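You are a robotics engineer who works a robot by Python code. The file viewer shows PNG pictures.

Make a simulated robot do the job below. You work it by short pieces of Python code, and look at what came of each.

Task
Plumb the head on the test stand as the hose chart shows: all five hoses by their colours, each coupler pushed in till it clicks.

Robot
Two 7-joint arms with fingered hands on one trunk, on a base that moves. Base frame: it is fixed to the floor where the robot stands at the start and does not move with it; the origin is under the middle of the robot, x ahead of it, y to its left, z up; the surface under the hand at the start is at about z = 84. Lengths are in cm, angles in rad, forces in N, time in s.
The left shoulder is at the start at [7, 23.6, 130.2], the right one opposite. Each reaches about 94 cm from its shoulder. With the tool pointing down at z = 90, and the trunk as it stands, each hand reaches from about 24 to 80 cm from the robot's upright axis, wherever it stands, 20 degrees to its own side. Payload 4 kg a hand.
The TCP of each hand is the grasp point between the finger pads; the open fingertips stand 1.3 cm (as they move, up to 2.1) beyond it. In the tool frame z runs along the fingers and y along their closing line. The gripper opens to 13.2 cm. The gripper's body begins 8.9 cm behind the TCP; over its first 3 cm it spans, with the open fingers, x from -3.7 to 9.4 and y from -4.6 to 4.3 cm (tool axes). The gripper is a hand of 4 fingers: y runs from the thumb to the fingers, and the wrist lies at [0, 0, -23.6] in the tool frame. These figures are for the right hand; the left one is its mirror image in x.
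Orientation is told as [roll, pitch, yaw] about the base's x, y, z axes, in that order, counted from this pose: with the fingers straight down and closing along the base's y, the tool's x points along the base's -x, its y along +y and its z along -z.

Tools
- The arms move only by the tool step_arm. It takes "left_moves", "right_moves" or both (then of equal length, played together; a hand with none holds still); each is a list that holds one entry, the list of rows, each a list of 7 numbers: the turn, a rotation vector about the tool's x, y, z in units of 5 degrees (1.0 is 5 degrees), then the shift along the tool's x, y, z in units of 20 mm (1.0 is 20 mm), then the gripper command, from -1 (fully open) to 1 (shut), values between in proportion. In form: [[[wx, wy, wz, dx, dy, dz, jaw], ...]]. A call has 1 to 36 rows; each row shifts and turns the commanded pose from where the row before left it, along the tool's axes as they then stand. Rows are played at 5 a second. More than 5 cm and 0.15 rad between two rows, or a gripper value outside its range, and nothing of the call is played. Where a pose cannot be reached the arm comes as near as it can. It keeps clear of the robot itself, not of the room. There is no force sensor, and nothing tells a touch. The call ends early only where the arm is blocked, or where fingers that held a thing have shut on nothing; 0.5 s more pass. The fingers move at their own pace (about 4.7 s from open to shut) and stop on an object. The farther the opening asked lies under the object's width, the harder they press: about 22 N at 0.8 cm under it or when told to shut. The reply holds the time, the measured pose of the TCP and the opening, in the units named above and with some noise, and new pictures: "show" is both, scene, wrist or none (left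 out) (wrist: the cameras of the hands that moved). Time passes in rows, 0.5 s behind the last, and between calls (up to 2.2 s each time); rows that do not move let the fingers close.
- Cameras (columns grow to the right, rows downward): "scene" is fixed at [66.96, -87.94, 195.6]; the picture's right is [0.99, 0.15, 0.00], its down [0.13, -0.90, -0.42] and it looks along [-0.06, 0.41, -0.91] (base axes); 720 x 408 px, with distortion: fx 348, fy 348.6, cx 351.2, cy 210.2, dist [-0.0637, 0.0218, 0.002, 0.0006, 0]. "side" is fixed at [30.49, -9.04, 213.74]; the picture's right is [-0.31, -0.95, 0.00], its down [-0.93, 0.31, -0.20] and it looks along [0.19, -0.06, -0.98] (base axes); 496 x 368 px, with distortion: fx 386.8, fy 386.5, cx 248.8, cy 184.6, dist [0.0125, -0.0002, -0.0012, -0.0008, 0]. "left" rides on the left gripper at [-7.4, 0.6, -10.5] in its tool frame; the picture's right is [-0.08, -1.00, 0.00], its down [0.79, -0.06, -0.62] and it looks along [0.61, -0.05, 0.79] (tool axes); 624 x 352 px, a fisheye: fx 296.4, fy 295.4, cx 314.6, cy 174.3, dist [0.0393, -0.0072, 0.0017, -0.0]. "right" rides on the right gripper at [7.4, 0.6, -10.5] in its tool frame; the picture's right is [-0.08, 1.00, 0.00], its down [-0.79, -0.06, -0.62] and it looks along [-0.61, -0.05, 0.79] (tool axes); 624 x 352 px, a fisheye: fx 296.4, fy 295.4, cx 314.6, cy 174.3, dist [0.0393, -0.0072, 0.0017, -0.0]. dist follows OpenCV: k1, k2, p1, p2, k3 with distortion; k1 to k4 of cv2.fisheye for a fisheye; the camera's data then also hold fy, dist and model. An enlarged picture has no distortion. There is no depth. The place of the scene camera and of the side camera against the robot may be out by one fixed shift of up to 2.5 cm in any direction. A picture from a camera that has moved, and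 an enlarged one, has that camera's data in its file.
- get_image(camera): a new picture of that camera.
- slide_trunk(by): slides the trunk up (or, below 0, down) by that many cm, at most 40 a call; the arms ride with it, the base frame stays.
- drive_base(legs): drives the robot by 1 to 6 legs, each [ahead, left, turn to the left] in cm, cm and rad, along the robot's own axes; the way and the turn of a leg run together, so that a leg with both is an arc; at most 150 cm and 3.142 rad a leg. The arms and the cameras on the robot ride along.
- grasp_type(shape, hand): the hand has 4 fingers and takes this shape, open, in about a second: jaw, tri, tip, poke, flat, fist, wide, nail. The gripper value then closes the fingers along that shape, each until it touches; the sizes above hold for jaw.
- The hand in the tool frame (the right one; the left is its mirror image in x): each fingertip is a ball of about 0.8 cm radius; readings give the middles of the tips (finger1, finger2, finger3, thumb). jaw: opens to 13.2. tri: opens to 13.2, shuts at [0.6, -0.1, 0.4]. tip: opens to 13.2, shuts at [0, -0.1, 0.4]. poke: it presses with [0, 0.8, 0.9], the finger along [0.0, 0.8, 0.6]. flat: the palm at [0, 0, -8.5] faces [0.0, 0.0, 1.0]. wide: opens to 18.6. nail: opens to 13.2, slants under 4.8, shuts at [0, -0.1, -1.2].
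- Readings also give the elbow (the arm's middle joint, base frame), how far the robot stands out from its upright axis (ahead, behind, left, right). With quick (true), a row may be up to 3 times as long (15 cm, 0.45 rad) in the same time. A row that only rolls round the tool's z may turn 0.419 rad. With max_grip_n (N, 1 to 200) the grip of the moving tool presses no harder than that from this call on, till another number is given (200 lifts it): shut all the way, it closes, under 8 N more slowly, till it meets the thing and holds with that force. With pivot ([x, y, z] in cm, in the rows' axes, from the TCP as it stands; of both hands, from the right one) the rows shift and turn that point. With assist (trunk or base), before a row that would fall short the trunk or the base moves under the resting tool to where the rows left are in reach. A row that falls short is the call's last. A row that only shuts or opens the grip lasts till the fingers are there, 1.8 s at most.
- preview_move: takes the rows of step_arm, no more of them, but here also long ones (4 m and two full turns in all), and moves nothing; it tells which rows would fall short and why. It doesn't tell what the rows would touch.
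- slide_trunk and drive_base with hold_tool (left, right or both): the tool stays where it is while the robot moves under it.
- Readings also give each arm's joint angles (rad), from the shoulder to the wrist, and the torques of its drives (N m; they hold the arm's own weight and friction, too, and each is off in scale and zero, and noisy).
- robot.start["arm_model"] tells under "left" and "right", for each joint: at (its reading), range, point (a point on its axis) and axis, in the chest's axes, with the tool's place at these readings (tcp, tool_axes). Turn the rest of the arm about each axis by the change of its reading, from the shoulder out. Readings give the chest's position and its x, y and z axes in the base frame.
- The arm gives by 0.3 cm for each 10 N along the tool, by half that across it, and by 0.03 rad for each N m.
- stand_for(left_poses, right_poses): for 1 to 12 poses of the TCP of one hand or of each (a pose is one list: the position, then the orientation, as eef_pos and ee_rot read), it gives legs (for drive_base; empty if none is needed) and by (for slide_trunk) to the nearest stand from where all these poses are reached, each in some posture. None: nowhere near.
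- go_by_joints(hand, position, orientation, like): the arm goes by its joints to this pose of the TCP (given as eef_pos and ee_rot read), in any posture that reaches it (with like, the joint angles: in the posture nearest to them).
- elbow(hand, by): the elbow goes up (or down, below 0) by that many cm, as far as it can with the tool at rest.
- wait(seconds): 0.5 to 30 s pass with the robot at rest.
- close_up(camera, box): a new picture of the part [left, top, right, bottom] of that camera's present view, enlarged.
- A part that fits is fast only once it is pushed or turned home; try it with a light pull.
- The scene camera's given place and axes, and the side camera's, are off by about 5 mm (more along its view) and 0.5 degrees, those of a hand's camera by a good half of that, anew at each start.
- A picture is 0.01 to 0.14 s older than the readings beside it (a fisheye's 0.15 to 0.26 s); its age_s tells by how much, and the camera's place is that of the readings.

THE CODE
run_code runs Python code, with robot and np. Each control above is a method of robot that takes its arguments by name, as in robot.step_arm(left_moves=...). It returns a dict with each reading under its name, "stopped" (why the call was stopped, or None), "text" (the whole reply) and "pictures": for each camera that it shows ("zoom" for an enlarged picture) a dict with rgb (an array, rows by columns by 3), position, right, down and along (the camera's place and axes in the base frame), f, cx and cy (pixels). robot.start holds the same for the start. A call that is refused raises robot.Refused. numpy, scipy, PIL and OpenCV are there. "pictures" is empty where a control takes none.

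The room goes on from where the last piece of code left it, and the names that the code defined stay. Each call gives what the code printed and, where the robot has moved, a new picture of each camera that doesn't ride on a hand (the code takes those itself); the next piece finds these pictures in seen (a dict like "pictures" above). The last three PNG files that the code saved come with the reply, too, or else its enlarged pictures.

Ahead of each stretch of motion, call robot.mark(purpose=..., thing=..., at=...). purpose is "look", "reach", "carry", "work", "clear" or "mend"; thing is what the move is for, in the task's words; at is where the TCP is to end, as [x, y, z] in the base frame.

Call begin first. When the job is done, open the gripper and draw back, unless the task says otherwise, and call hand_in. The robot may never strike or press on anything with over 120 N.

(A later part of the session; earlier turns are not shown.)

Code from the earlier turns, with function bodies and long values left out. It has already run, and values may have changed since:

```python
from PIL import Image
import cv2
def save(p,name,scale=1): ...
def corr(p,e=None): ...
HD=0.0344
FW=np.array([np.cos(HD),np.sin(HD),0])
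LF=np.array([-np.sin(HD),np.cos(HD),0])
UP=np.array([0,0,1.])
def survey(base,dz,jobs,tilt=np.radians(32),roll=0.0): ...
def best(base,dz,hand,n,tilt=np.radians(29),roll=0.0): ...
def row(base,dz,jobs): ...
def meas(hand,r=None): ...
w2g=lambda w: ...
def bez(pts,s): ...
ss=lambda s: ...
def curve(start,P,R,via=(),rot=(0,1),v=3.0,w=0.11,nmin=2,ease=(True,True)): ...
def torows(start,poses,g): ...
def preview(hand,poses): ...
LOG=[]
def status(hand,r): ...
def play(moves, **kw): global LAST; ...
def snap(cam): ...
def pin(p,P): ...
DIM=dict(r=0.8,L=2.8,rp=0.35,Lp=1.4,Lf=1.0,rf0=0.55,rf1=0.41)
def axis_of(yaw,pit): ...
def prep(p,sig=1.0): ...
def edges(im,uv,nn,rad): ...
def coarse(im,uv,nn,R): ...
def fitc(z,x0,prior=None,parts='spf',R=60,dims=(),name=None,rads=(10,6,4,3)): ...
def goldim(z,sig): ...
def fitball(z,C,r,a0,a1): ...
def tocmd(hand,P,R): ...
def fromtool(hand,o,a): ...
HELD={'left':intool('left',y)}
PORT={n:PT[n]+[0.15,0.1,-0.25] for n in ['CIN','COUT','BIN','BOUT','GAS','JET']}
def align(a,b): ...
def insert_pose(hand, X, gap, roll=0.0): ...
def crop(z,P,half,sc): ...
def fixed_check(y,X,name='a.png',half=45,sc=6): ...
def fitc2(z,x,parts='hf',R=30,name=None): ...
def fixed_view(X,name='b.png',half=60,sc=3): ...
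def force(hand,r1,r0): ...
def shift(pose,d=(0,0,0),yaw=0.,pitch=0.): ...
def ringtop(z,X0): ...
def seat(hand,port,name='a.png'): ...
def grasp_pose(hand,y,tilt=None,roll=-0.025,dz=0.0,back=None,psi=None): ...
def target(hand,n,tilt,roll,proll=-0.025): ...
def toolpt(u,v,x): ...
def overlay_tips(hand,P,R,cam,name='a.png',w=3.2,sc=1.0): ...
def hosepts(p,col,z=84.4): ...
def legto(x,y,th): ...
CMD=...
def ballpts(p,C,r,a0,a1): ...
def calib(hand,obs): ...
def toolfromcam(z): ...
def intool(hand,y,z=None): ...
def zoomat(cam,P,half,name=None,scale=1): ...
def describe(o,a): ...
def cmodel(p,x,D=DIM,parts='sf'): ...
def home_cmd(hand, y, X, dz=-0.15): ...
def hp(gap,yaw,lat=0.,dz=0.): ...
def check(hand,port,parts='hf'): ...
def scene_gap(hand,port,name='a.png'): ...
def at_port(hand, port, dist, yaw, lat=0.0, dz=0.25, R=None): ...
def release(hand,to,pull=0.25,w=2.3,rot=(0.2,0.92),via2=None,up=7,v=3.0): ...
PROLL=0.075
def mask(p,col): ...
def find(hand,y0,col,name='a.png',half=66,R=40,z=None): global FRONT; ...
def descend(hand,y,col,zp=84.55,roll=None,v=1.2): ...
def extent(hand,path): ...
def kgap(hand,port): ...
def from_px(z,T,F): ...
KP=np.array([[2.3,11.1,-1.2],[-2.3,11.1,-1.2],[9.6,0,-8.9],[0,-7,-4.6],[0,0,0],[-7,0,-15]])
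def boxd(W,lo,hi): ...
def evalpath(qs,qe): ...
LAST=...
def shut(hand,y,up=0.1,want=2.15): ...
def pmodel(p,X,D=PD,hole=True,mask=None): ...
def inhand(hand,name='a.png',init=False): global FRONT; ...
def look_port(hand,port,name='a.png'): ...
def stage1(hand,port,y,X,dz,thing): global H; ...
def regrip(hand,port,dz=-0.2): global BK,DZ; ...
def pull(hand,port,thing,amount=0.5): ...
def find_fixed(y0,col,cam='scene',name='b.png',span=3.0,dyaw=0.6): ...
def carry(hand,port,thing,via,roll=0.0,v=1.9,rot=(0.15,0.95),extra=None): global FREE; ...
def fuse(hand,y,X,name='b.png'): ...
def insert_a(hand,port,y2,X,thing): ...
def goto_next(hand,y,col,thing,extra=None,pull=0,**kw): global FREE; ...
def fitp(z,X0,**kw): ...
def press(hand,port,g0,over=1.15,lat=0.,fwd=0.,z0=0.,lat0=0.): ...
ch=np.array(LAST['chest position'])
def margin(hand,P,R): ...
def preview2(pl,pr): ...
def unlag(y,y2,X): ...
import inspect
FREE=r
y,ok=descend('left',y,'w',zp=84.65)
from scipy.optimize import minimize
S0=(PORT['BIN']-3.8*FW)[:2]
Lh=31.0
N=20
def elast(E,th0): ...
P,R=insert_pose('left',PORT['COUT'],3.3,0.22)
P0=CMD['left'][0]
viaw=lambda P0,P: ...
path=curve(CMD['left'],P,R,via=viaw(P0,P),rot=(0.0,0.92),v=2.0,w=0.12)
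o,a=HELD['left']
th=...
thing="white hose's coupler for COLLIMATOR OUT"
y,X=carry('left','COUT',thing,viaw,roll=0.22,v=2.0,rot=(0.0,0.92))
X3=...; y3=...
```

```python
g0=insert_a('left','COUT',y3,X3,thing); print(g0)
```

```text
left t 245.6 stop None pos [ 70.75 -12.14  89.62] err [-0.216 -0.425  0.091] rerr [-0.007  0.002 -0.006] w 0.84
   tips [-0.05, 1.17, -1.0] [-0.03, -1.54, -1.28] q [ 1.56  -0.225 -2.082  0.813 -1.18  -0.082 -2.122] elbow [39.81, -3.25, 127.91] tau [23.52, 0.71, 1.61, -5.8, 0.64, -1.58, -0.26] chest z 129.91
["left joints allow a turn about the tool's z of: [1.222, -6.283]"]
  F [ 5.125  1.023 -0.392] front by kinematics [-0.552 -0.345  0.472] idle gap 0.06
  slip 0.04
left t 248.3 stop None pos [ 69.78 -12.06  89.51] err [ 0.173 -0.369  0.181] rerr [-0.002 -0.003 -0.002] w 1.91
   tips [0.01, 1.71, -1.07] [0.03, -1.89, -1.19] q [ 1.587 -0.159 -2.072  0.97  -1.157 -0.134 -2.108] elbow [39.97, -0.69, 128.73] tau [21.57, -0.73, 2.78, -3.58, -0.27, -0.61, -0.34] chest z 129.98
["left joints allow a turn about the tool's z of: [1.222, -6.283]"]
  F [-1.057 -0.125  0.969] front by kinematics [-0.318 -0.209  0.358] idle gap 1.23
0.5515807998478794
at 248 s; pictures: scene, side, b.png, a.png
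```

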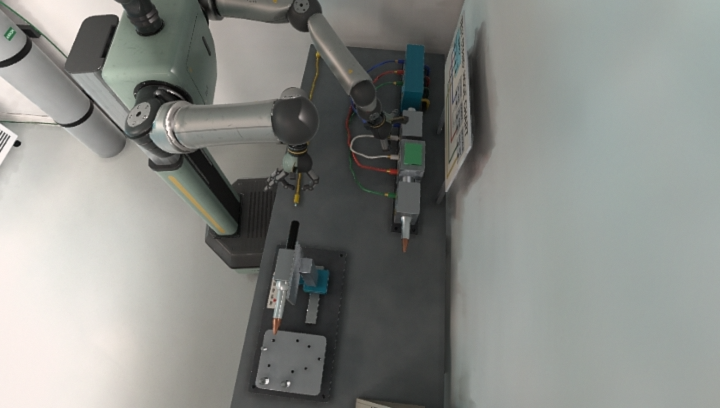

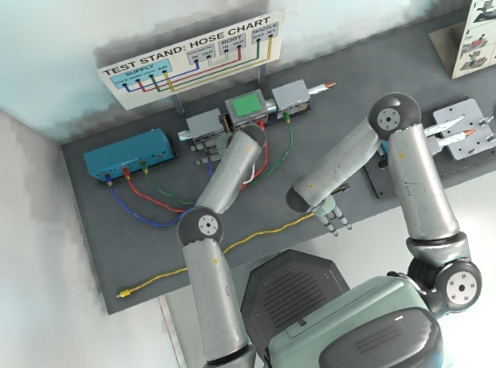

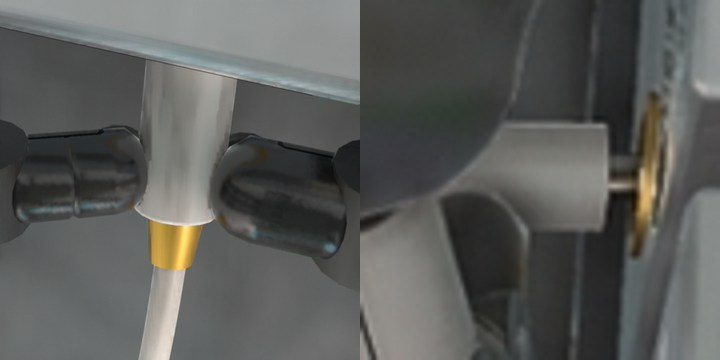

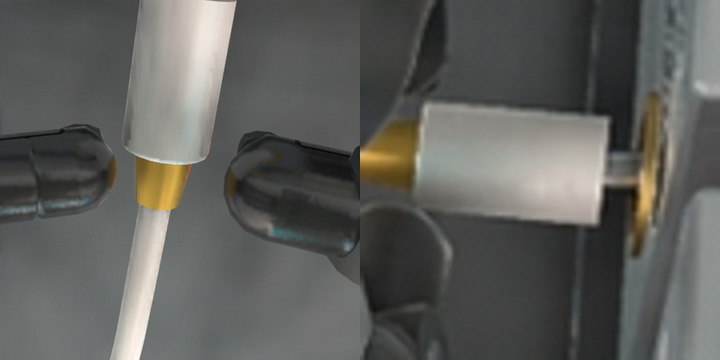

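```python
def tail(hand):
    x=fromtool(hand,*HELD[hand]); z=zoomat(hand,x[:3]-2.2*FW,76)
    yy,e=fitc(z,x,parts='hfi',R=40); o=z['rgb'].copy()
    for u,v in cmodel(corr(z),yy,DIM,'hfi')[0]: cv2.circle(o,(int(round(u)),int(round(v))),1,(255,0,255),-1)
    save(o,'a.png',0.6); print(yy,e); describe(*intool(hand,yy,z)); return yy
yy=tail('left'); print(BK,DZ)
```

```text
[ 72.523 -11.965  90.287   0.002   0.042] 0.25006697437579517
  pinch from front 3.19 above axis 0.63 aside -0.20 tilt 17.5 yaw -4.1
1.2762235998110936 -0.2
at 248 s; pictures: a.png
```

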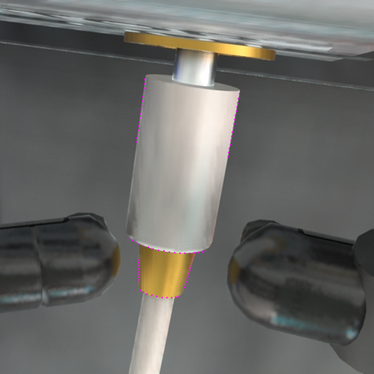

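```python
DZ=-0.48
r=press('left','COUT',g0,over=1.15,lat=0.08,fwd=-0.2,z0=-0.42,lat0=0.1)
F=force('left',r,FREE)[0]; print(F,kgap('left','COUT'))
if F[0]>17 and kgap('left','COUT')<0.1: pull('left','COUT',thing,0.6)
```

```text
left t 251.4 stop None pos [ 70.22 -11.85  89.1 ] err [-1.076 -0.31   0.051] rerr [-0.004  0.003 -0.007] w 0.56
   tips [-0.06, 0.86, -1.22] [0.03, -1.05, -1.49] q [ 1.557 -0.206 -2.091  0.852 -1.152 -0.094 -2.145] elbow [39.93, -2.4, 127.85] tau [30.67, 2.19, 2.57, -10.02, 4.66, -4.71, -0.21] chest z 129.82
["left joints allow a turn about the tool's z of: [1.047, -6.283]"]
  F [24.34  -0.858 -0.851] front by kinematics [ 0.143 -0.023 -0.049] idle gap 0.33
[24.34  -0.858 -0.851] -0.14323666488484932
left t 252.2 stop None pos [ 70.17 -11.89  89.18] err [ 0.498 -0.294  0.131] rerr [-0.003 -0.002 -0.001] w 0.43
   tips [-0.06, 0.86, -1.22] [0.0, -1.14, -1.39] q [ 1.574 -0.176 -2.075  0.927 -1.164 -0.127 -2.101] elbow [39.93, -1.45, 128.58] tau [20.88, -1.68, 3.22, -2.47, -0.89, 0.0, -0.26] chest z 129.9
["left joints allow a turn about the tool's z of: [1.222, -6.283]"]
  F [-5.243 -0.68   2.808] front by kinematics [ 0.088 -0.065  0.028] idle gap 0.36
at 252 s; pictures: scene, side, b.png, a.png
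```

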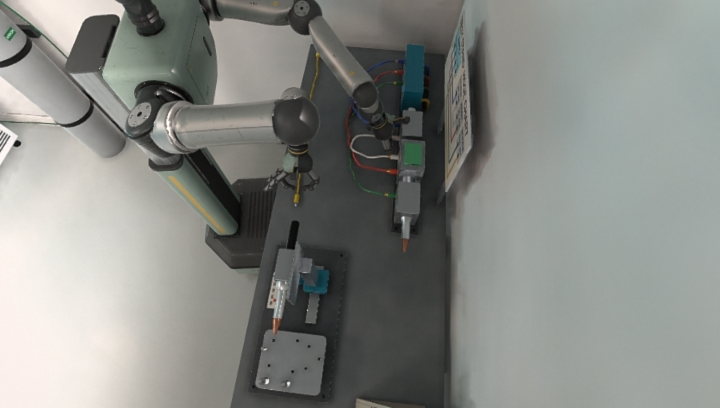

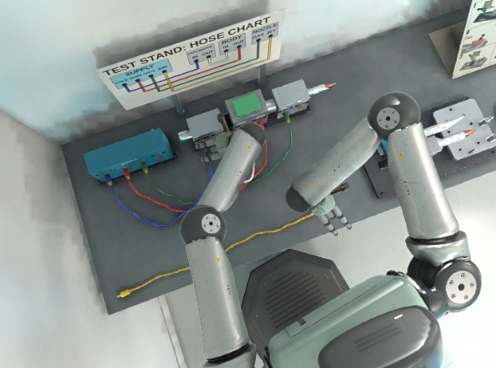

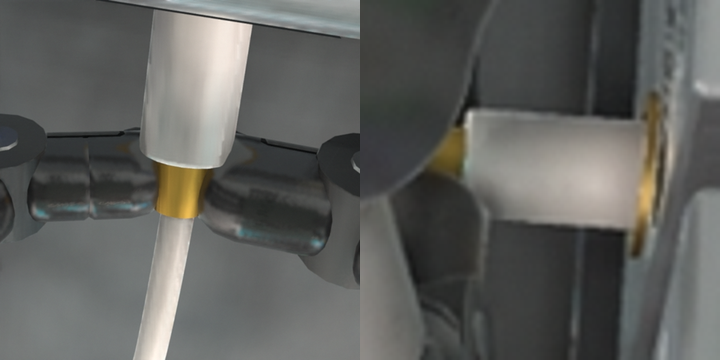

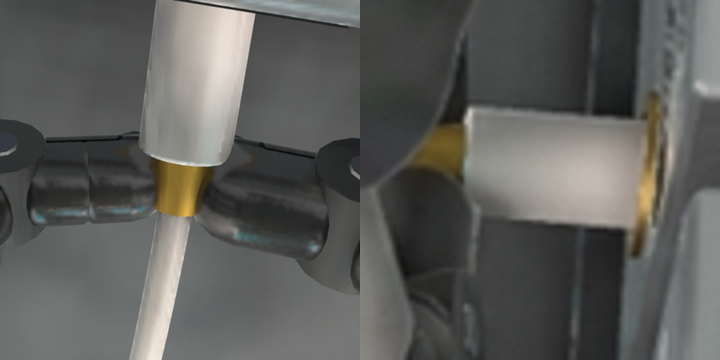

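```python
yl,okl=find_fixed([34.6,33,85,1.64,0],'y','side',name='b.png')
Pg,Rg=grasp_pose('left',yl,psi=0.0,roll=PROLL,back=2.15)
path,g=release('left',(Pg+UP*2.6,Rg),pull=0,up=10,via2=Pg+UP*11+[3,-4,0])
print(len(path),extent('left',path),extent('left',[(Pg,Rg)]))
for P,R in path[::2]: print(P.round(1),[(P+R@np.array(LAST['left_fingertips'][i])).round(1).tolist() for i in (0,2)])
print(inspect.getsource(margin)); print(margin('left',Pg,Rg))
print(preview('left',path+[(Pg,Rg)]))
```

```text
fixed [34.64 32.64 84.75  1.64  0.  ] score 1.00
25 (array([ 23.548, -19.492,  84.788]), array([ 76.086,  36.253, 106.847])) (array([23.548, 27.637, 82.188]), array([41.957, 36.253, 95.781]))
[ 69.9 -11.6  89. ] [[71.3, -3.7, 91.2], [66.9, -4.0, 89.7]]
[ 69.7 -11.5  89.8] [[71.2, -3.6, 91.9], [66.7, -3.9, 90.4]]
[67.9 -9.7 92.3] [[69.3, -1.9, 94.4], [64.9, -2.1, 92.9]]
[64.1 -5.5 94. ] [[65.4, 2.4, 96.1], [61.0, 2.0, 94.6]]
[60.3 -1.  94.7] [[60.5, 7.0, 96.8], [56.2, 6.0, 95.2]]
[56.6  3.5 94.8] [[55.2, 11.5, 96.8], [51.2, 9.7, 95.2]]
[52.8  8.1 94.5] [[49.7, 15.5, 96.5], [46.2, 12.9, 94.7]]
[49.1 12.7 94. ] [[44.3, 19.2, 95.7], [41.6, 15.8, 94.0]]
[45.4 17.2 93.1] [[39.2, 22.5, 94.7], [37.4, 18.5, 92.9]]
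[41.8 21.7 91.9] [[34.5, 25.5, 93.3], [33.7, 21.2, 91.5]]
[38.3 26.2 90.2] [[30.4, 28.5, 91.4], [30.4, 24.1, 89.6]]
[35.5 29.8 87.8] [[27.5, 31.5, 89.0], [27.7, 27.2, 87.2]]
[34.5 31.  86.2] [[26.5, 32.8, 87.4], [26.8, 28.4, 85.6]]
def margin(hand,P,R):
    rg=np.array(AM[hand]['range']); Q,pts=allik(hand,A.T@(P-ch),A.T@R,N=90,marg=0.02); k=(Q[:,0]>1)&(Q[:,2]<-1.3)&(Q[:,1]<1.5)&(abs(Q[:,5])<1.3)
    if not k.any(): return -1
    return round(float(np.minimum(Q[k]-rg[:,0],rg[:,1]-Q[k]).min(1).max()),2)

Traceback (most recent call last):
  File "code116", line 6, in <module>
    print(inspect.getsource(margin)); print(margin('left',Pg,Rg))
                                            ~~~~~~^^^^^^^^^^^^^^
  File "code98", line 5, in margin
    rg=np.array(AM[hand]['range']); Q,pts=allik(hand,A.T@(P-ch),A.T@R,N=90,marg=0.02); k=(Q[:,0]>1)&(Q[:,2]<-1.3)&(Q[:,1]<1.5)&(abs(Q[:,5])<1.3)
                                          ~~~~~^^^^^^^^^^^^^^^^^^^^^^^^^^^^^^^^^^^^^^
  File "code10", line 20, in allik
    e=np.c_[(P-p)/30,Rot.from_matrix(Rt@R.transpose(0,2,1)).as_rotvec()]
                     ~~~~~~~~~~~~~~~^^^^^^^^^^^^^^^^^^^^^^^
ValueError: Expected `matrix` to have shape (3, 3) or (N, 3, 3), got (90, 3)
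at 252 s; pictures: b.png
```

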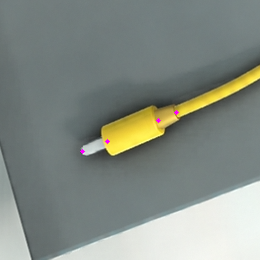

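```python
import dis,types
for nm,f in list(globals().items()):
    if isinstance(f,types.FunctionType) and f.__code__.co_filename.startswith('code'):
        def gl(c):
            s={i.argval for i in dis.get_instructions(c) if i.opname=='LOAD_GLOBAL'}
            for k in c.co_consts:
                if isinstance(k,types.CodeType): s|=gl(k)
            return s
        s=gl(f.__code__)&{'A','N','E','S0','Lh','th','W','M','d','idx','go','F'}
        if s: print(nm,s)
print({k:v for k,v in LAST.items() if 'chest' in k}, ch)
```

```text
evalpath {'A'}
margin {'A'}
elast {'Lh', 'S0', 'N'}
{'chest position': [3.69, -23.9, 129.9], 'chest axes': [[0.9806, 0.1961, -0.0052], [-0.1961, 0.9806, 0.0008], [0.0053, 0.0002, 1.0]]} [  3.74 -23.46 130.02]
at 252 s; pictures: none, as the robot has not moved
```

```python
A=np.array(LAST['chest axes']).T
print(margin('left',Pg,Rg))
print(preview('left',path+[(Pg,Rg)]))
```

```text
0.22
every row is in reach
left fingertips at the last pose, as now bent (base frame): [[26.7, 32.5, 84.8], [33.9, 30.3, 84.8], [26.9, 28.3, 83.0], [36.0, 30.3, 84.9]]
at 252 s; pictures: scene, side
```

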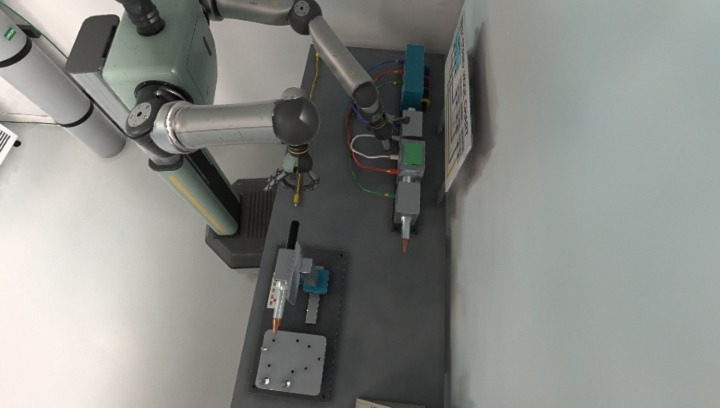

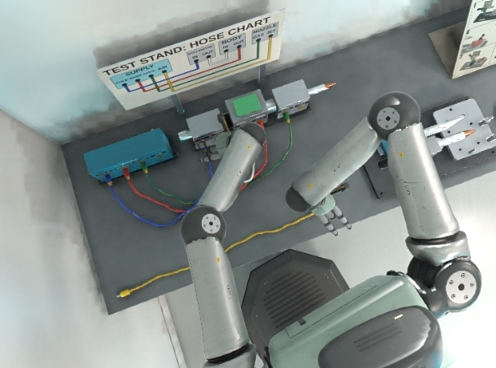

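```python
for c,r_ in LOG[-26:]:
    print(round(r_['time'],1),r_['left_width'],r_['left_fingertips'][0],r_['left_fingertips'][2],'|',r_['right_width'],r_['right_fingertips'][0],r_['right_fingertips'][2])
z=robot.get_image(camera='left')['pictures']['left']; save(z['rgb'],'a.png',1.3)
fixed_view(PORT['CIN'],half=90,sc=2)
```

```text
182.0 2.3 [-2.29, 10.35, -1.17] [2.37, 10.35, -1.29] | 0.36 [2.33, 7.74, 0.37] [-2.31, 7.81, 0.37]
182.9 2.3 [-2.29, 10.35, -1.17] [2.37, 10.35, -1.29] | 0.24 [2.33, 7.74, 0.37] [-2.31, 7.81, 0.37]
187.8 2.3 [-2.29, 10.35, -1.17] [2.37, 10.35, -1.29] | 2.24 [2.29, 10.19, -1.11] [-2.26, 10.15, -1.28]
189.5 2.3 [-2.29, 10.35, -1.17] [2.37, 10.35, -1.29] | 2.3 [2.29, 10.19, -1.11] [-2.3, 10.28, -1.3]
191.5 2.3 [-2.29, 10.35, -1.17] [2.37, 10.35, -1.29] | 0.94 [2.4, 8.78, -0.22] [-2.35, 9.62, -0.7]
196.0 2.3 [-2.29, 10.35, -1.17] [2.37, 10.35, -1.29] | 0.81 [2.33, 7.71, 0.43] [-2.29, 8.77, -0.13]
198.3 2.3 [-2.29, 10.35, -1.17] [2.37, 10.35, -1.29] | 0.85 [2.32, 7.88, 0.47] [-2.29, 8.77, -0.13]
201.0 2.3 [-2.29, 10.35, -1.17] [2.37, 10.35, -1.29] | 2.03 [2.21, 10.01, -0.96] [-2.29, 10.16, -1.16]
204.0 2.3 [-2.29, 10.35, -1.17] [2.37, 10.35, -1.29] | 0.45 [2.34, 8.24, 0.23] [-2.31, 7.76, 0.38]
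204.9 2.3 [-2.29, 10.35, -1.17] [2.37, 10.35, -1.29] | 0.25 [2.3, 7.89, 0.32] [-2.31, 7.76, 0.4]
209.9 2.3 [-2.29, 10.35, -1.17] [2.37, 10.35, -1.29] | 2.3 [2.27, 10.27, -1.16] [-2.33, 10.2, -1.18]
211.6 2.3 [-2.29, 10.35, -1.17] [2.37, 10.35, -1.29] | 2.42 [2.27, 10.27, -1.16] [-2.33, 10.2, -1.18]
213.5 2.3 [-2.29, 10.35, -1.17] [2.37, 10.35, -1.29] | 1.05 [2.32, 9.3, -0.4] [-2.26, 10.02, -1.03]
218.2 2.3 [-2.29, 10.35, -1.17] [2.37, 10.35, -1.29] | 1.06 [2.27, 7.63, 0.42] [-2.26, 7.74, 0.42]
220.3 2.3 [-2.29, 10.35, -1.17] [2.37, 10.35, -1.29] | 1.02 [2.3, 7.75, 0.39] [-2.26, 7.74, 0.42]
223.0 2.3 [-2.29, 10.35, -1.17] [2.37, 10.35, -1.29] | 1.94 [2.29, 9.74, -0.73] [-2.22, 9.71, -0.7]
225.9 2.3 [-2.29, 10.35, -1.17] [2.37, 10.35, -1.29] | 0.53 [2.2, 8.62, -0.03] [-2.39, 8.28, 0.22]
226.9 2.3 [-2.29, 10.35, -1.17] [2.37, 10.35, -1.29] | 0.28 [2.2, 8.62, -0.03] [-2.39, 8.28, 0.22]
233.5 2.3 [-2.29, 10.35, -1.17] [2.37, 10.35, -1.29] | 2.24 [2.33, 10.26, -1.35] [-2.29, 10.14, -1.19]
235.2 2.37 [-2.29, 10.35, -1.17] [2.37, 10.35, -1.29] | 2.24 [2.33, 10.26, -1.35] [-2.29, 10.14, -1.19]
237.1 1.13 [-2.28, 9.09, -0.27] [2.34, 10.06, -0.98] | 2.24 [2.33, 10.26, -1.35] [-2.29, 10.14, -1.19]
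243.3 0.8 [-2.27, 7.83, 0.41] [2.32, 7.72, 0.44] | 2.24 [2.33, 10.26, -1.35] [-2.29, 10.14, -1.19]
245.6 0.84 [-2.32, 7.73, 0.41] [2.32, 7.72, 0.44] | 2.24 [2.33, 10.26, -1.35] [-2.29, 10.14, -1.19]
248.3 1.91 [-2.3, 10.23, -1.19] [2.23, 10.11, -1.11] | 2.24 [2.33, 10.26, -1.35] [-2.29, 10.14, -1.19]
251.4 0.56 [-2.31, 7.91, 0.31] [2.36, 7.84, 0.3] | 2.24 [2.33, 10.26, -1.35] [-2.29, 10.14, -1.19]
252.2 0.43 [-2.34, 7.94, 0.45] [2.36, 7.84, 0.3] | 2.24 [2.33, 10.26, -1.35] [-2.29, 10.14, -1.19]
at 252 s; pictures: a.png, b.png
```

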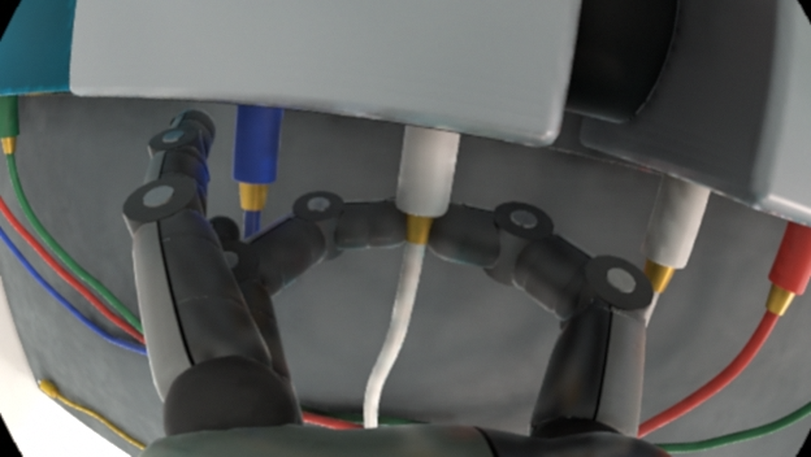

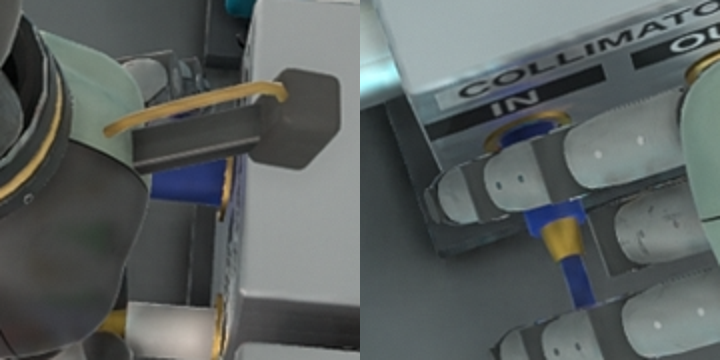

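```python
thing="yellow hose's coupler for AIR"
y,ok=goto_next('left',yl,'y',thing,up=10,via2=Pg+UP*11+[3,-4,0])
fixed_view(PORT['COUT'])
```

```text
every row is in reach 26 (array([ 23.548, -19.492,  84.788]), array([ 76.086,  36.253, 106.847]))
left t 258.4 stop None pos [34.73 30.92 86.25] err [ 0.18  -0.064  0.021] rerr [-0.005 -0.001 -0.006] w 2.24
   tips [-0.03, 1.76, -1.12] [0.03, -2.02, -1.36] q [ 1.796  1.007 -2.386  1.916 -1.276 -0.353 -0.815] elbow [19.87, 32.32, 132.18] tau [14.37, -3.05, 3.26, -0.81, -0.89, -0.49, -0.31] chest z 129.85
["left joints allow a turn about the tool's z of: [2.094, -3.84]"]
  find [34.147 33.312 84.621  1.65  -0.002] score 1.01 fit 0.09 0.09 OK
left t 260.1 stop None pos [34.21 31.64 83.9 ] err [ 0.221 -0.145  0.421] rerr [-0.003 -0.007 -0.004] w 2.38
   tips [-0.03, 1.76, -1.12] [-0.04, -2.02, -1.37] q [ 1.693  1.021 -2.33   1.859 -1.251 -0.398 -0.841] elbow [19.73, 32.6, 130.07] tau [10.18, -1.15, 1.1, 1.23, -0.15, 0.64, -0.45] chest z 129.74
["left joints allow a turn about the tool's z of: [2.094, -3.84]"]
  F [-2.14  -1.921 -9.274]
  find [34.314 33.174 84.618  1.65  -0.009] score 1.01 fit 0.17 0.11 OK
  pinch from front 2.05 above axis 0.42 aside 0.12 tilt 24.7 yaw -0.3
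at 260 s; pictures: scene, side, a.png, b.png
```

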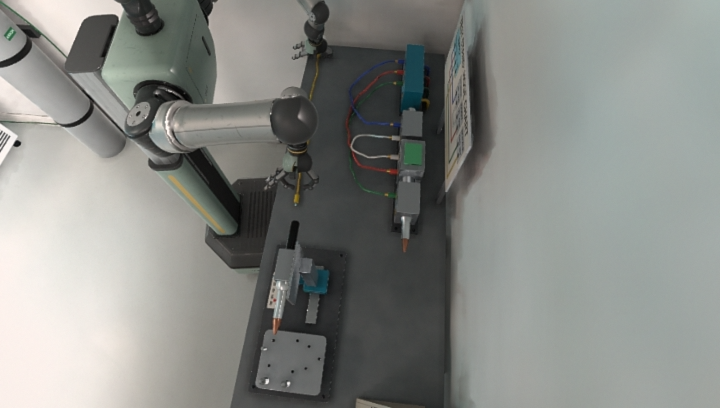

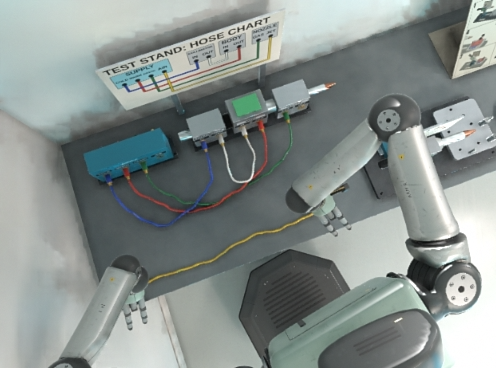

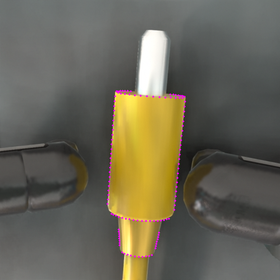

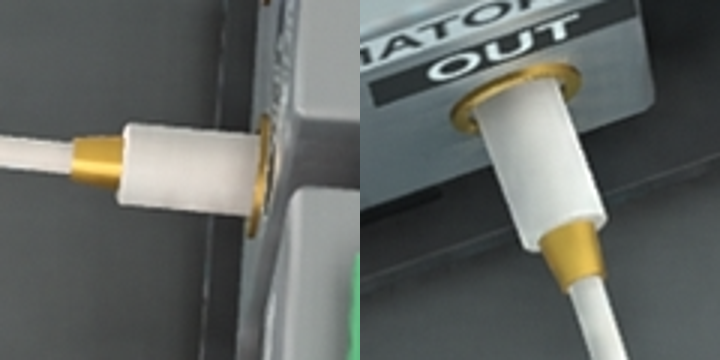

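```python
y=shut('left',y,up=0.05)
PORT['AIR']=PORT['WARM']-12*LF
o_,a_=HELD['left']
viay=lambda P0,P:[P0+UP*9+[4,0,0],np.array([57,24,97.]),P-FW*7+UP*4+LF*1]
y,X=carry('left','AIR',thing,viay,roll=0.25,v=2.3,rot=(0.08,0.85))
if y is not None:
    y2=fuse('left',y,X); y3,X3=unlag(y,y2,X); print(y3,X3)
```

```text
left t 262.0 stop None pos [34.4  31.53 83.96] err [ 0.403 -0.152  0.431] rerr [-0.003 -0.005 -0.002] w 1.08
   tips [0.01, 1.22, -1.19] [0.03, -1.52, -1.39] q [ 1.693  1.019 -2.328  1.861 -1.255 -0.394 -0.836] elbow [19.33, 32.32, 130.2] tau [11.54, -1.51, 1.45, 0.17, -0.8, 0.22, -0.36] chest z 129.73
["left joints allow a turn about the tool's z of: [2.094, -3.84]"]
  pinch from front 2.13 above axis 0.34 aside 0.11 tilt 23.4 yaw -0.2
  fit 0.18 0.10 dz -0.01
25 (array([23.232,  0.601, 82.593]), array([ 73.085,  36.911, 106.127]))
every row is in reach
left t 267.9 stop None pos [67.58  8.39 89.8 ] err [ 0.138 -0.081  0.148] rerr [-0.006 -0.002  0.001] w 1.02
   tips [-0.01, 1.21, -1.16] [0.01, -1.53, -1.33] q [ 1.677  0.356 -2.145  1.375 -0.981 -0.251 -2.328] elbow [36.25, 16.45, 131.57] tau [21.58, 0.04, 3.93, -3.05, 0.05, -0.68, -0.33] chest z 130.04
["left joints allow a turn about the tool's z of: [0.873, -6.283]"]
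  pinch from front 2.18 above axis 0.51 aside 0.11 tilt 21.8 yaw 0.3
  fit 0.17 0.18 dz 0.00
  port [72.469  8.455 90.375] moved [0.062 0.112 0.068] fit 0.13 tip-port [-1.837 -0.268  0.103] yaw -0.5 pitch 0.5
  fused: off [-4.218 -3.   ] w [ 0.009 -0.016 -0.004] res 0.09 front [-3.24  -0.254  0.083] tip [-1.84  -0.265  0.086] yaw -0.4 pitch 0.1
[69.243  8.089 90.458  0.027  0.002] [72.471  8.455 90.375]
at 268 s; pictures: scene, side, a.png, b.png
```

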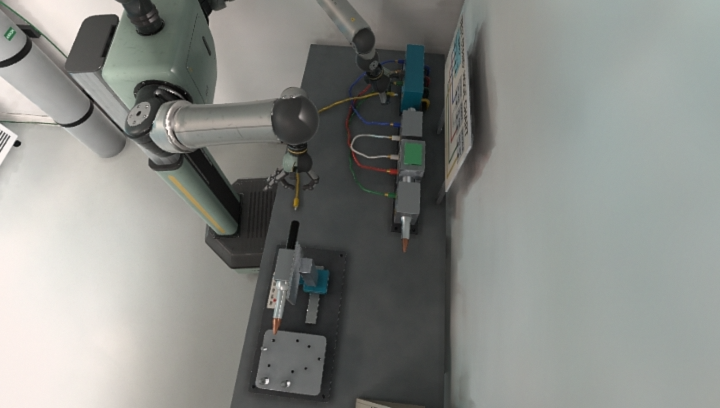

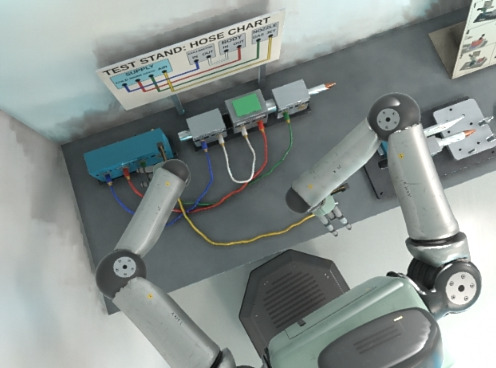

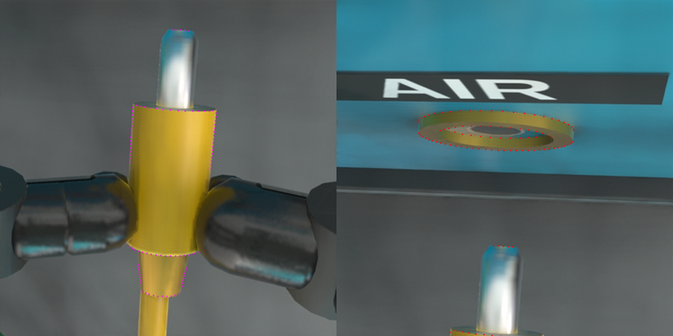

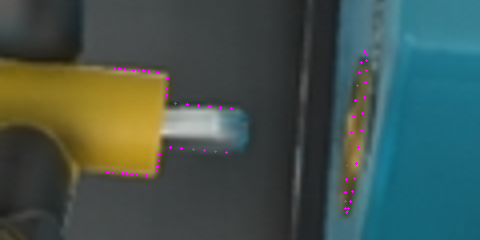

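```python
g0=insert_a('left','AIR',y3,X3,thing); print(g0)
Image.open('a.png').save('c.png')
if g0 is not None: yy=tail('left')
```

```text
left t 270.0 stop None pos [70.12  8.47 89.63] err [-0.066 -0.286  0.088] rerr [-0.002  0.    -0.006] w 0.98
   tips [0.04, 1.02, -1.1] [0.01, -1.53, -1.33] q [ 1.637  0.257 -2.128  1.175 -1.03  -0.188 -2.29 ] elbow [37.79, 13.27, 130.58] tau [24.63, 1.18, 3.31, -5.13, 0.28, -1.78, -0.23] chest z 129.99
["left joints allow a turn about the tool's z of: [0.873, -6.283]"]
  F [3.666 2.837 1.496] front by kinematics [-0.601 -0.23   0.371] idle gap -0.01
  slip 0.05
left t 272.8 stop None pos [68.94  8.45 89.52] err [ 0.154 -0.327  0.178] rerr [-0.001 -0.002 -0.   ] w 1.97
   tips [0.04, 1.71, -1.07] [0.0, -2.08, -1.21] q [ 1.655  0.311 -2.138  1.279 -0.998 -0.227 -2.316] elbow [37.13, 15.48, 131.13] tau [21.57, -0.81, 4.04, -3.49, -0.17, -0.66, -0.26] chest z 129.89
["left joints allow a turn about the tool's z of: [0.873, -6.283]"]
  F [-0.814  0.068  0.878] front by kinematics [-0.584 -0.181  0.26 ] idle gap 1.22
0.6005785233769947
[71.774  8.337 90.314  0.05   0.044] 0.20398470792960782
  pinch from front 3.41 above axis 0.45 aside 0.26 tilt 19.3 yaw -0.5
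at 273 s; pictures: scene, side, b.png, c.png, a.png
```

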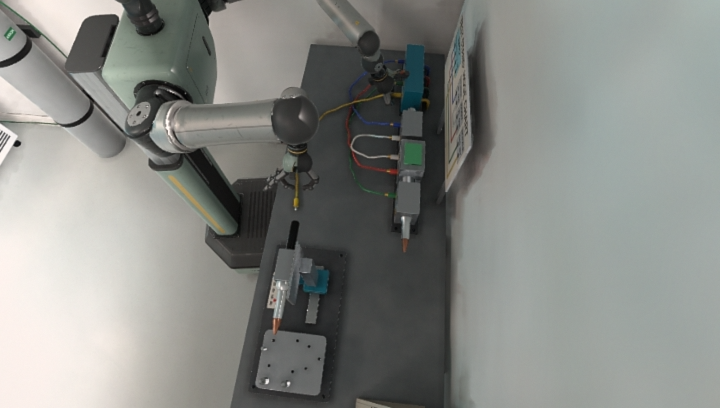

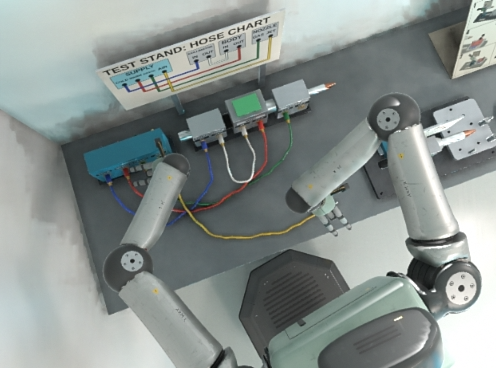

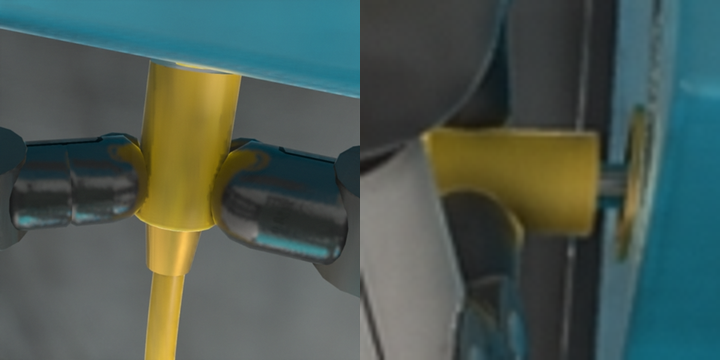

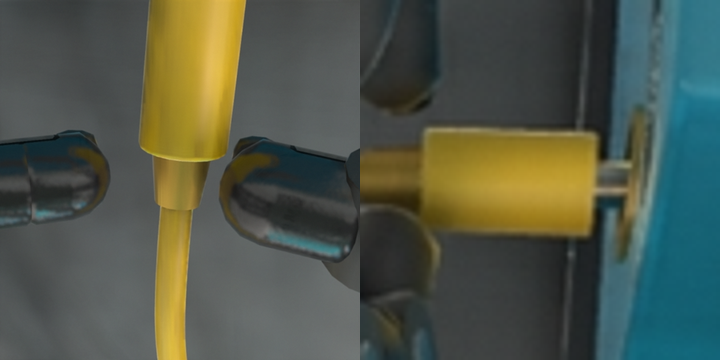

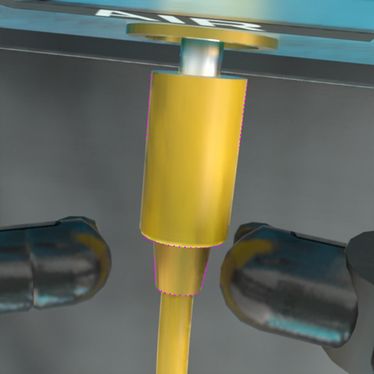

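```python
DZ=-0.35
r=press('left','AIR',g0,over=1.15,lat=0.02,fwd=0.0,z0=-0.25,lat0=-0.1)
F=force('left',r,FREE)[0]; print(F,kgap('left','AIR'))
if F[0]>17 and kgap('left','AIR')<0.1: pull('left','AIR',thing,0.6)
```

```text
left t 275.6 stop None pos [69.53  8.69 89.11] err [-0.996 -0.181 -0.082] rerr [-0.004  0.005 -0.005] w 0.54
   tips [0.02, 0.89, -1.24] [-0.04, -1.26, -1.4] q [ 1.63   0.271 -2.138  1.189 -1.004 -0.19  -2.328] elbow [37.33, 13.98, 130.61] tau [30.54, -0.64, 6.93, -9.29, 4.46, -4.26, -0.25] chest z 129.86
["left joints allow a turn about the tool's z of: [0.873, -6.283]"]
  F [22.402  2.249 -0.447] front by kinematics [ 0.03   0.03  -0.146] idle gap 0.30
[22.402  2.249 -0.447] -0.029707768770633525
left t 276.6 stop None pos [69.3   8.54 89.38] err [ 0.51  -0.271  0.188] rerr [-0.007 -0.007 -0.004] w 0.31
   tips [-0.03, 0.79, -1.09] [-0.03, -1.24, -1.32] q [ 1.648  0.298 -2.131  1.255 -1.009 -0.223 -2.295] elbow [37.32, 14.61, 130.53] tau [20.18, -0.44, 2.93, -1.32, -1.82, 0.48, -0.21] chest z 129.85
["left joints allow a turn about the tool's z of: [0.873, -6.283]"]
  F [-9.628 -0.552  3.718] front by kinematics [-0.218 -0.109  0.12 ] idle gap 0.58
at 277 s; pictures: scene, side, b.png, a.png
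```

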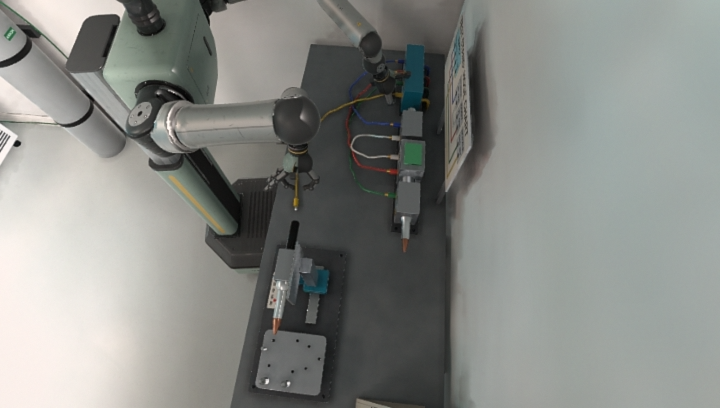

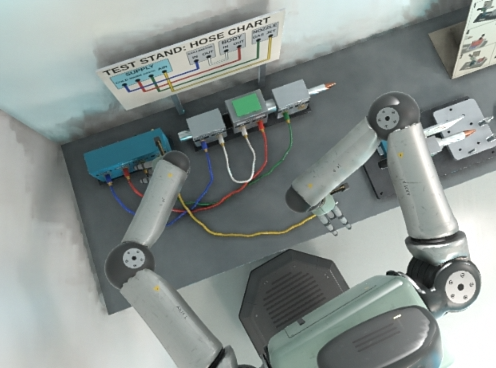

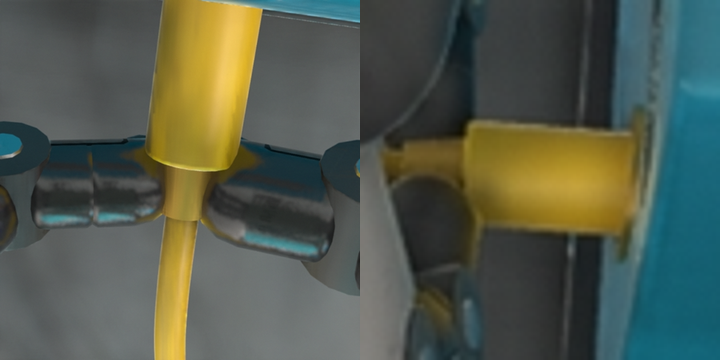

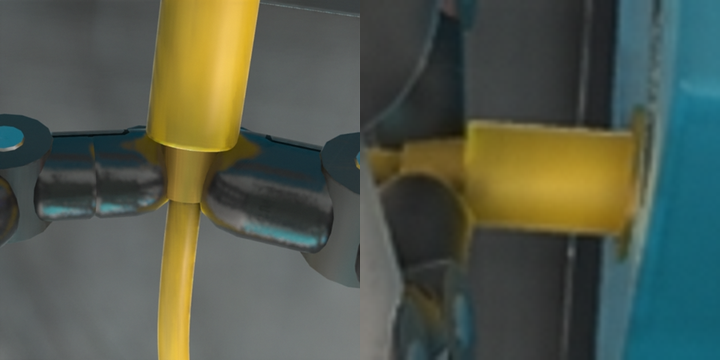

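```python
yr,okr=find_fixed([40.6,-41.8,85,-1.5,0],'y','scene',name='b.png')
y,ok=find('right',yr,'y',half=52)
```

```text
fixed [ 40.48 -41.16  84.75  -1.41   0.  ] score 1.00
  find [ 40.288 -41.299  84.908  -1.409  -0.005] score 1.02 fit 0.34 0.10 OK
at 277 s; pictures: b.png, a.png
```

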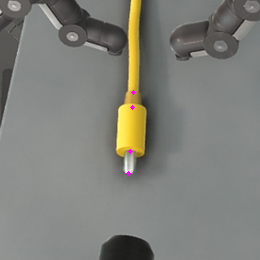

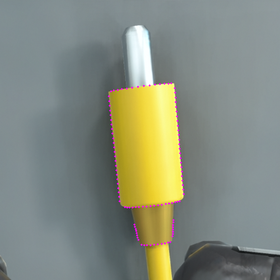

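```python
Pe=np.array([48.,12.,103.]); Re=CMD['left'][1]
path,g=release('left',(Pe,Re),pull=0,up=10,via2=Pe+[9,-1,0])
g=[(-1.0 if P[2]>96.0 else gg) for (P,R),gg in zip(path,g)]
pv=preview('left',path); print(pv.split('\n')[0],len(path),np.round(g,2))
if pv.startswith('every'):
    robot.mark(purpose="clear",thing="yellow hose's coupler at AIR",at=Pe.tolist())
    r=play({'left':(path,g)}); FREE=r
    y,ok=find('right',y,'y',half=52)
    Pg,Rg=grasp_pose('right',y,psi=0.0,roll=PROLL,back=2.15)
    pv=preview('right',curve(CMD['right'],Pg-UP*.4,Rg,via=[Pg+UP*3])); print(pv.split('\n')[0],extent('right',[(Pg,Rg),CMD['right']]),margin('right',Pg,Rg))
    thing="yellow hose's coupler for JET"
    if ok and pv.startswith('every'):
        robot.mark(purpose="reach",thing=thing,at=Pg.tolist())
        y,ok=descend('right',y,'y',zp=84.72,v=1.5)
    fixed_view(PORT['AIR'])
```

```text
every row is in reach 15 [ 1.    0.71  0.71  0.71  0.65  0.65 -1.   -1.   -1.   -1.   -1.   -1.
 -1.   -1.   -1.  ]
left t 281.1 stop None pos [ 48.09  11.9  103.1 ] err [ 0.09 -0.1   0.1 ] rerr [-0.007 -0.002  0.   ] w 13.14
   tips [-0.02, 7.38, 0.43] [0.08, -7.55, 0.27] q [ 2.093  0.759 -2.138  2.243 -1.316 -0.264 -1.873] elbow [24.81, 26.72, 142.08] tau [14.9, -3.85, 4.28, -2.73, -0.45, -0.71, -0.29] chest z 129.71
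["left joints allow a turn about the tool's z of: [1.047, -4.887]"]
  find [ 40.242 -41.286  84.959  -1.407  -0.005] score 1.01 fit 0.33 0.11 OK
every row is in reach (array([ 28.44 , -44.955,  82.407]), array([ 48.578, -35.341, 103.281])) 0.21
right t 283.4 stop None pos [ 39.91 -39.97  83.77] err [ 0.044 -0.08   0.191] rerr [-0.005 -0.006 -0.005] w 2.39
   tips [-0.08, 1.98, -1.14] [0.0, -1.99, -1.55] q [ 1.717  0.229 -2.412  2.136 -1.187 -0.105  0.262] elbow [49.18, -44.66, 132.55] tau [14.97, -0.3, 5.54, 1.68, 1.69, 0.22, -0.18] chest z 129.66
["right joints allow a turn about the tool's z of: [2.793, -3.316]"]
  F [ -3.632   1.971 -13.433]
  find [ 40.353 -41.236  84.839  -1.409  -0.026] score 1.01 fit 0.35 0.19 OK
  pinch from front 2.00 above axis 0.20 aside 0.11 tilt 25.4 yaw -0.4
at 283 s; pictures: scene, side, a.png, b.png
```

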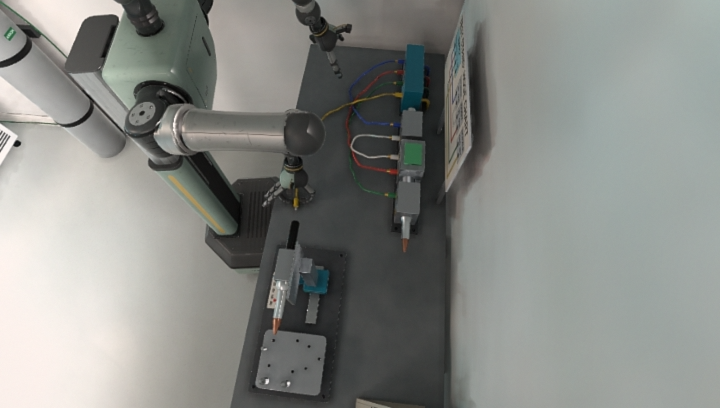

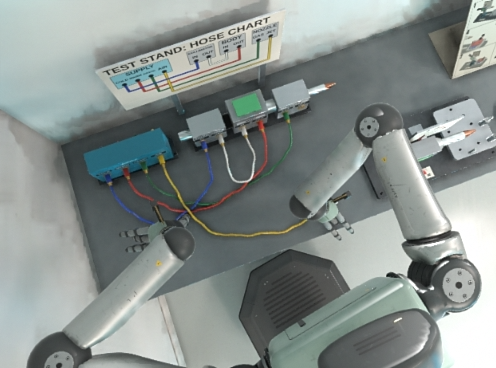

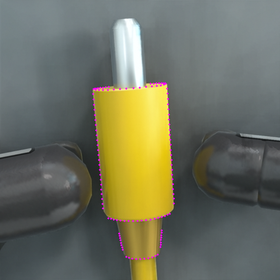

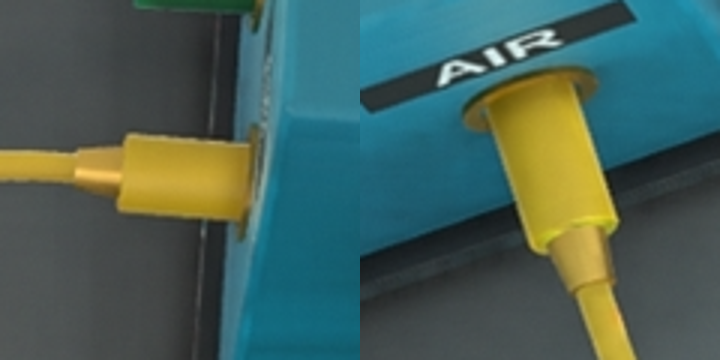

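```python
y=shut('right',y,up=0.08)
PORT['JET']=PORT['GAS']-6*LF
viaj=lambda P0,P:[P0+UP*8+[2,2,0],P-FW*9+UP*3.5+LF*2]
P,R=insert_pose('right',PORT['JET'],3.3,0.05)
path=curve(CMD['right'],P,R,via=viaj(CMD['right'][0],P),rot=(0.1,0.88),v=2.2,w=0.12)
Wp=np.vstack([p_+KP@R_.T for p_,R_ in path])
print(len(path),boxd(Wp,[41,-80,84],[57,-60,113]),boxd(Wp,[43,-62,99],[48,-52,106]),PORT['JET'])
```

```text
right t 285.3 stop None pos [ 39.84 -39.71  83.87] err [-0.002  0.03   0.211] rerr [-0.003 -0.002 -0.003] w 1.07
   tips [0.02, 1.1, -1.25] [0.02, -1.59, -1.4] q [ 1.717  0.227 -2.409  2.135 -1.187 -0.099  0.262] elbow [49.17, -44.57, 132.14] tau [16.36, -0.43, 5.01, 1.45, 0.36, 0.6, -0.16] chest z 129.65
["right joints allow a turn about the tool's z of: [2.793, -3.316]"]
  pinch from front 2.09 above axis 0.14 aside 0.18 tilt 22.2 yaw -0.1
  fit 0.15 0.15 dz -0.02
20 8.774219682338192 5.925041904789242 [ 74.123 -41.247  90.601]
at 285 s; pictures: scene, side, a.png
```

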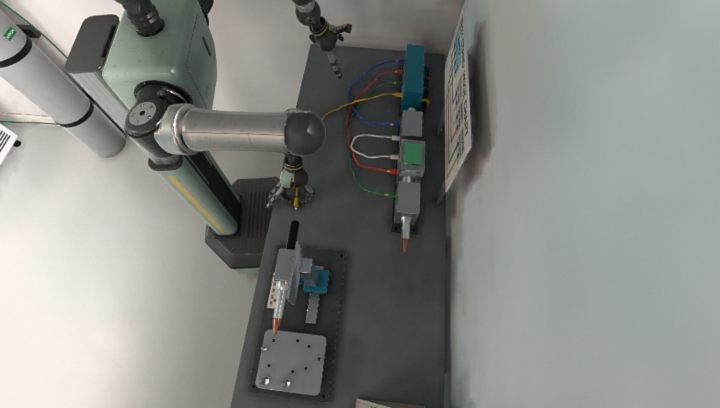

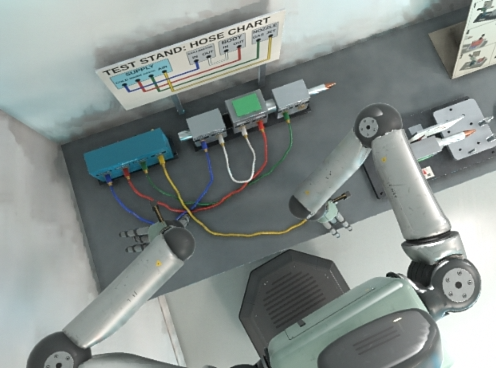

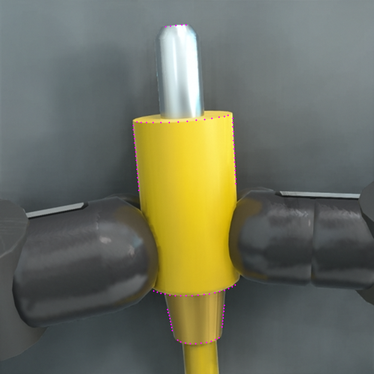

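```python
y,X=carry('right','JET',thing,viaj,roll=0.0,v=2.2,rot=(0.1,0.88))
if y is not None:
    y2=fuse('right',y,X); y3,X3=unlag(y,y2,X); print(y3,X3)
    z=robot.get_image(camera='right')['pictures']['right']; save(z['rgb'],'c.png',1.2)
```

```text
21 (array([ 28.665, -52.794,  82.729]), array([ 75.087, -32.392, 103.217]))
every row is in reach
right t 289.9 stop None pos [ 69.24 -41.67  89.6 ] err [ 0.059 -0.079 -0.081] rerr [ 0.001  0.001 -0.001] w 1.02
   tips [0.03, 1.24, -1.05] [0.02, -1.63, -1.31] q [ 1.73   0.812 -2.15   1.716 -0.906 -0.269 -2.128] elbow [44.64, -63.32, 132.47] tau [21.07, -1.45, 9.19, -0.25, 0.5, -0.51, -0.08] chest z 129.92
["right joints allow a turn about the tool's z of: [5.411, -1.047]"]
  pinch from front 2.14 above axis 0.37 aside 0.15 tilt 20.2 yaw 0.5
  fit 0.40 0.24 dz 0.06
  port [ 74.088 -41.119  90.591] moved [-0.036  0.128 -0.01 ] fit 0.23 tip-port [-1.921 -0.231 -0.037] yaw -0.0 pitch 0.5
  fused: off [-5.972 -6.903] w [0.096 0.142 0.006] res 0.13 front [-3.305 -0.235  0.074] tip [-1.905 -0.236  0.105] yaw -0.0 pitch 1.2
[ 70.777 -41.469  90.666   0.034   0.022] [ 74.075 -41.12   90.591]
at 297 s; pictures: scene, side, a.png, b.png, c.png
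```

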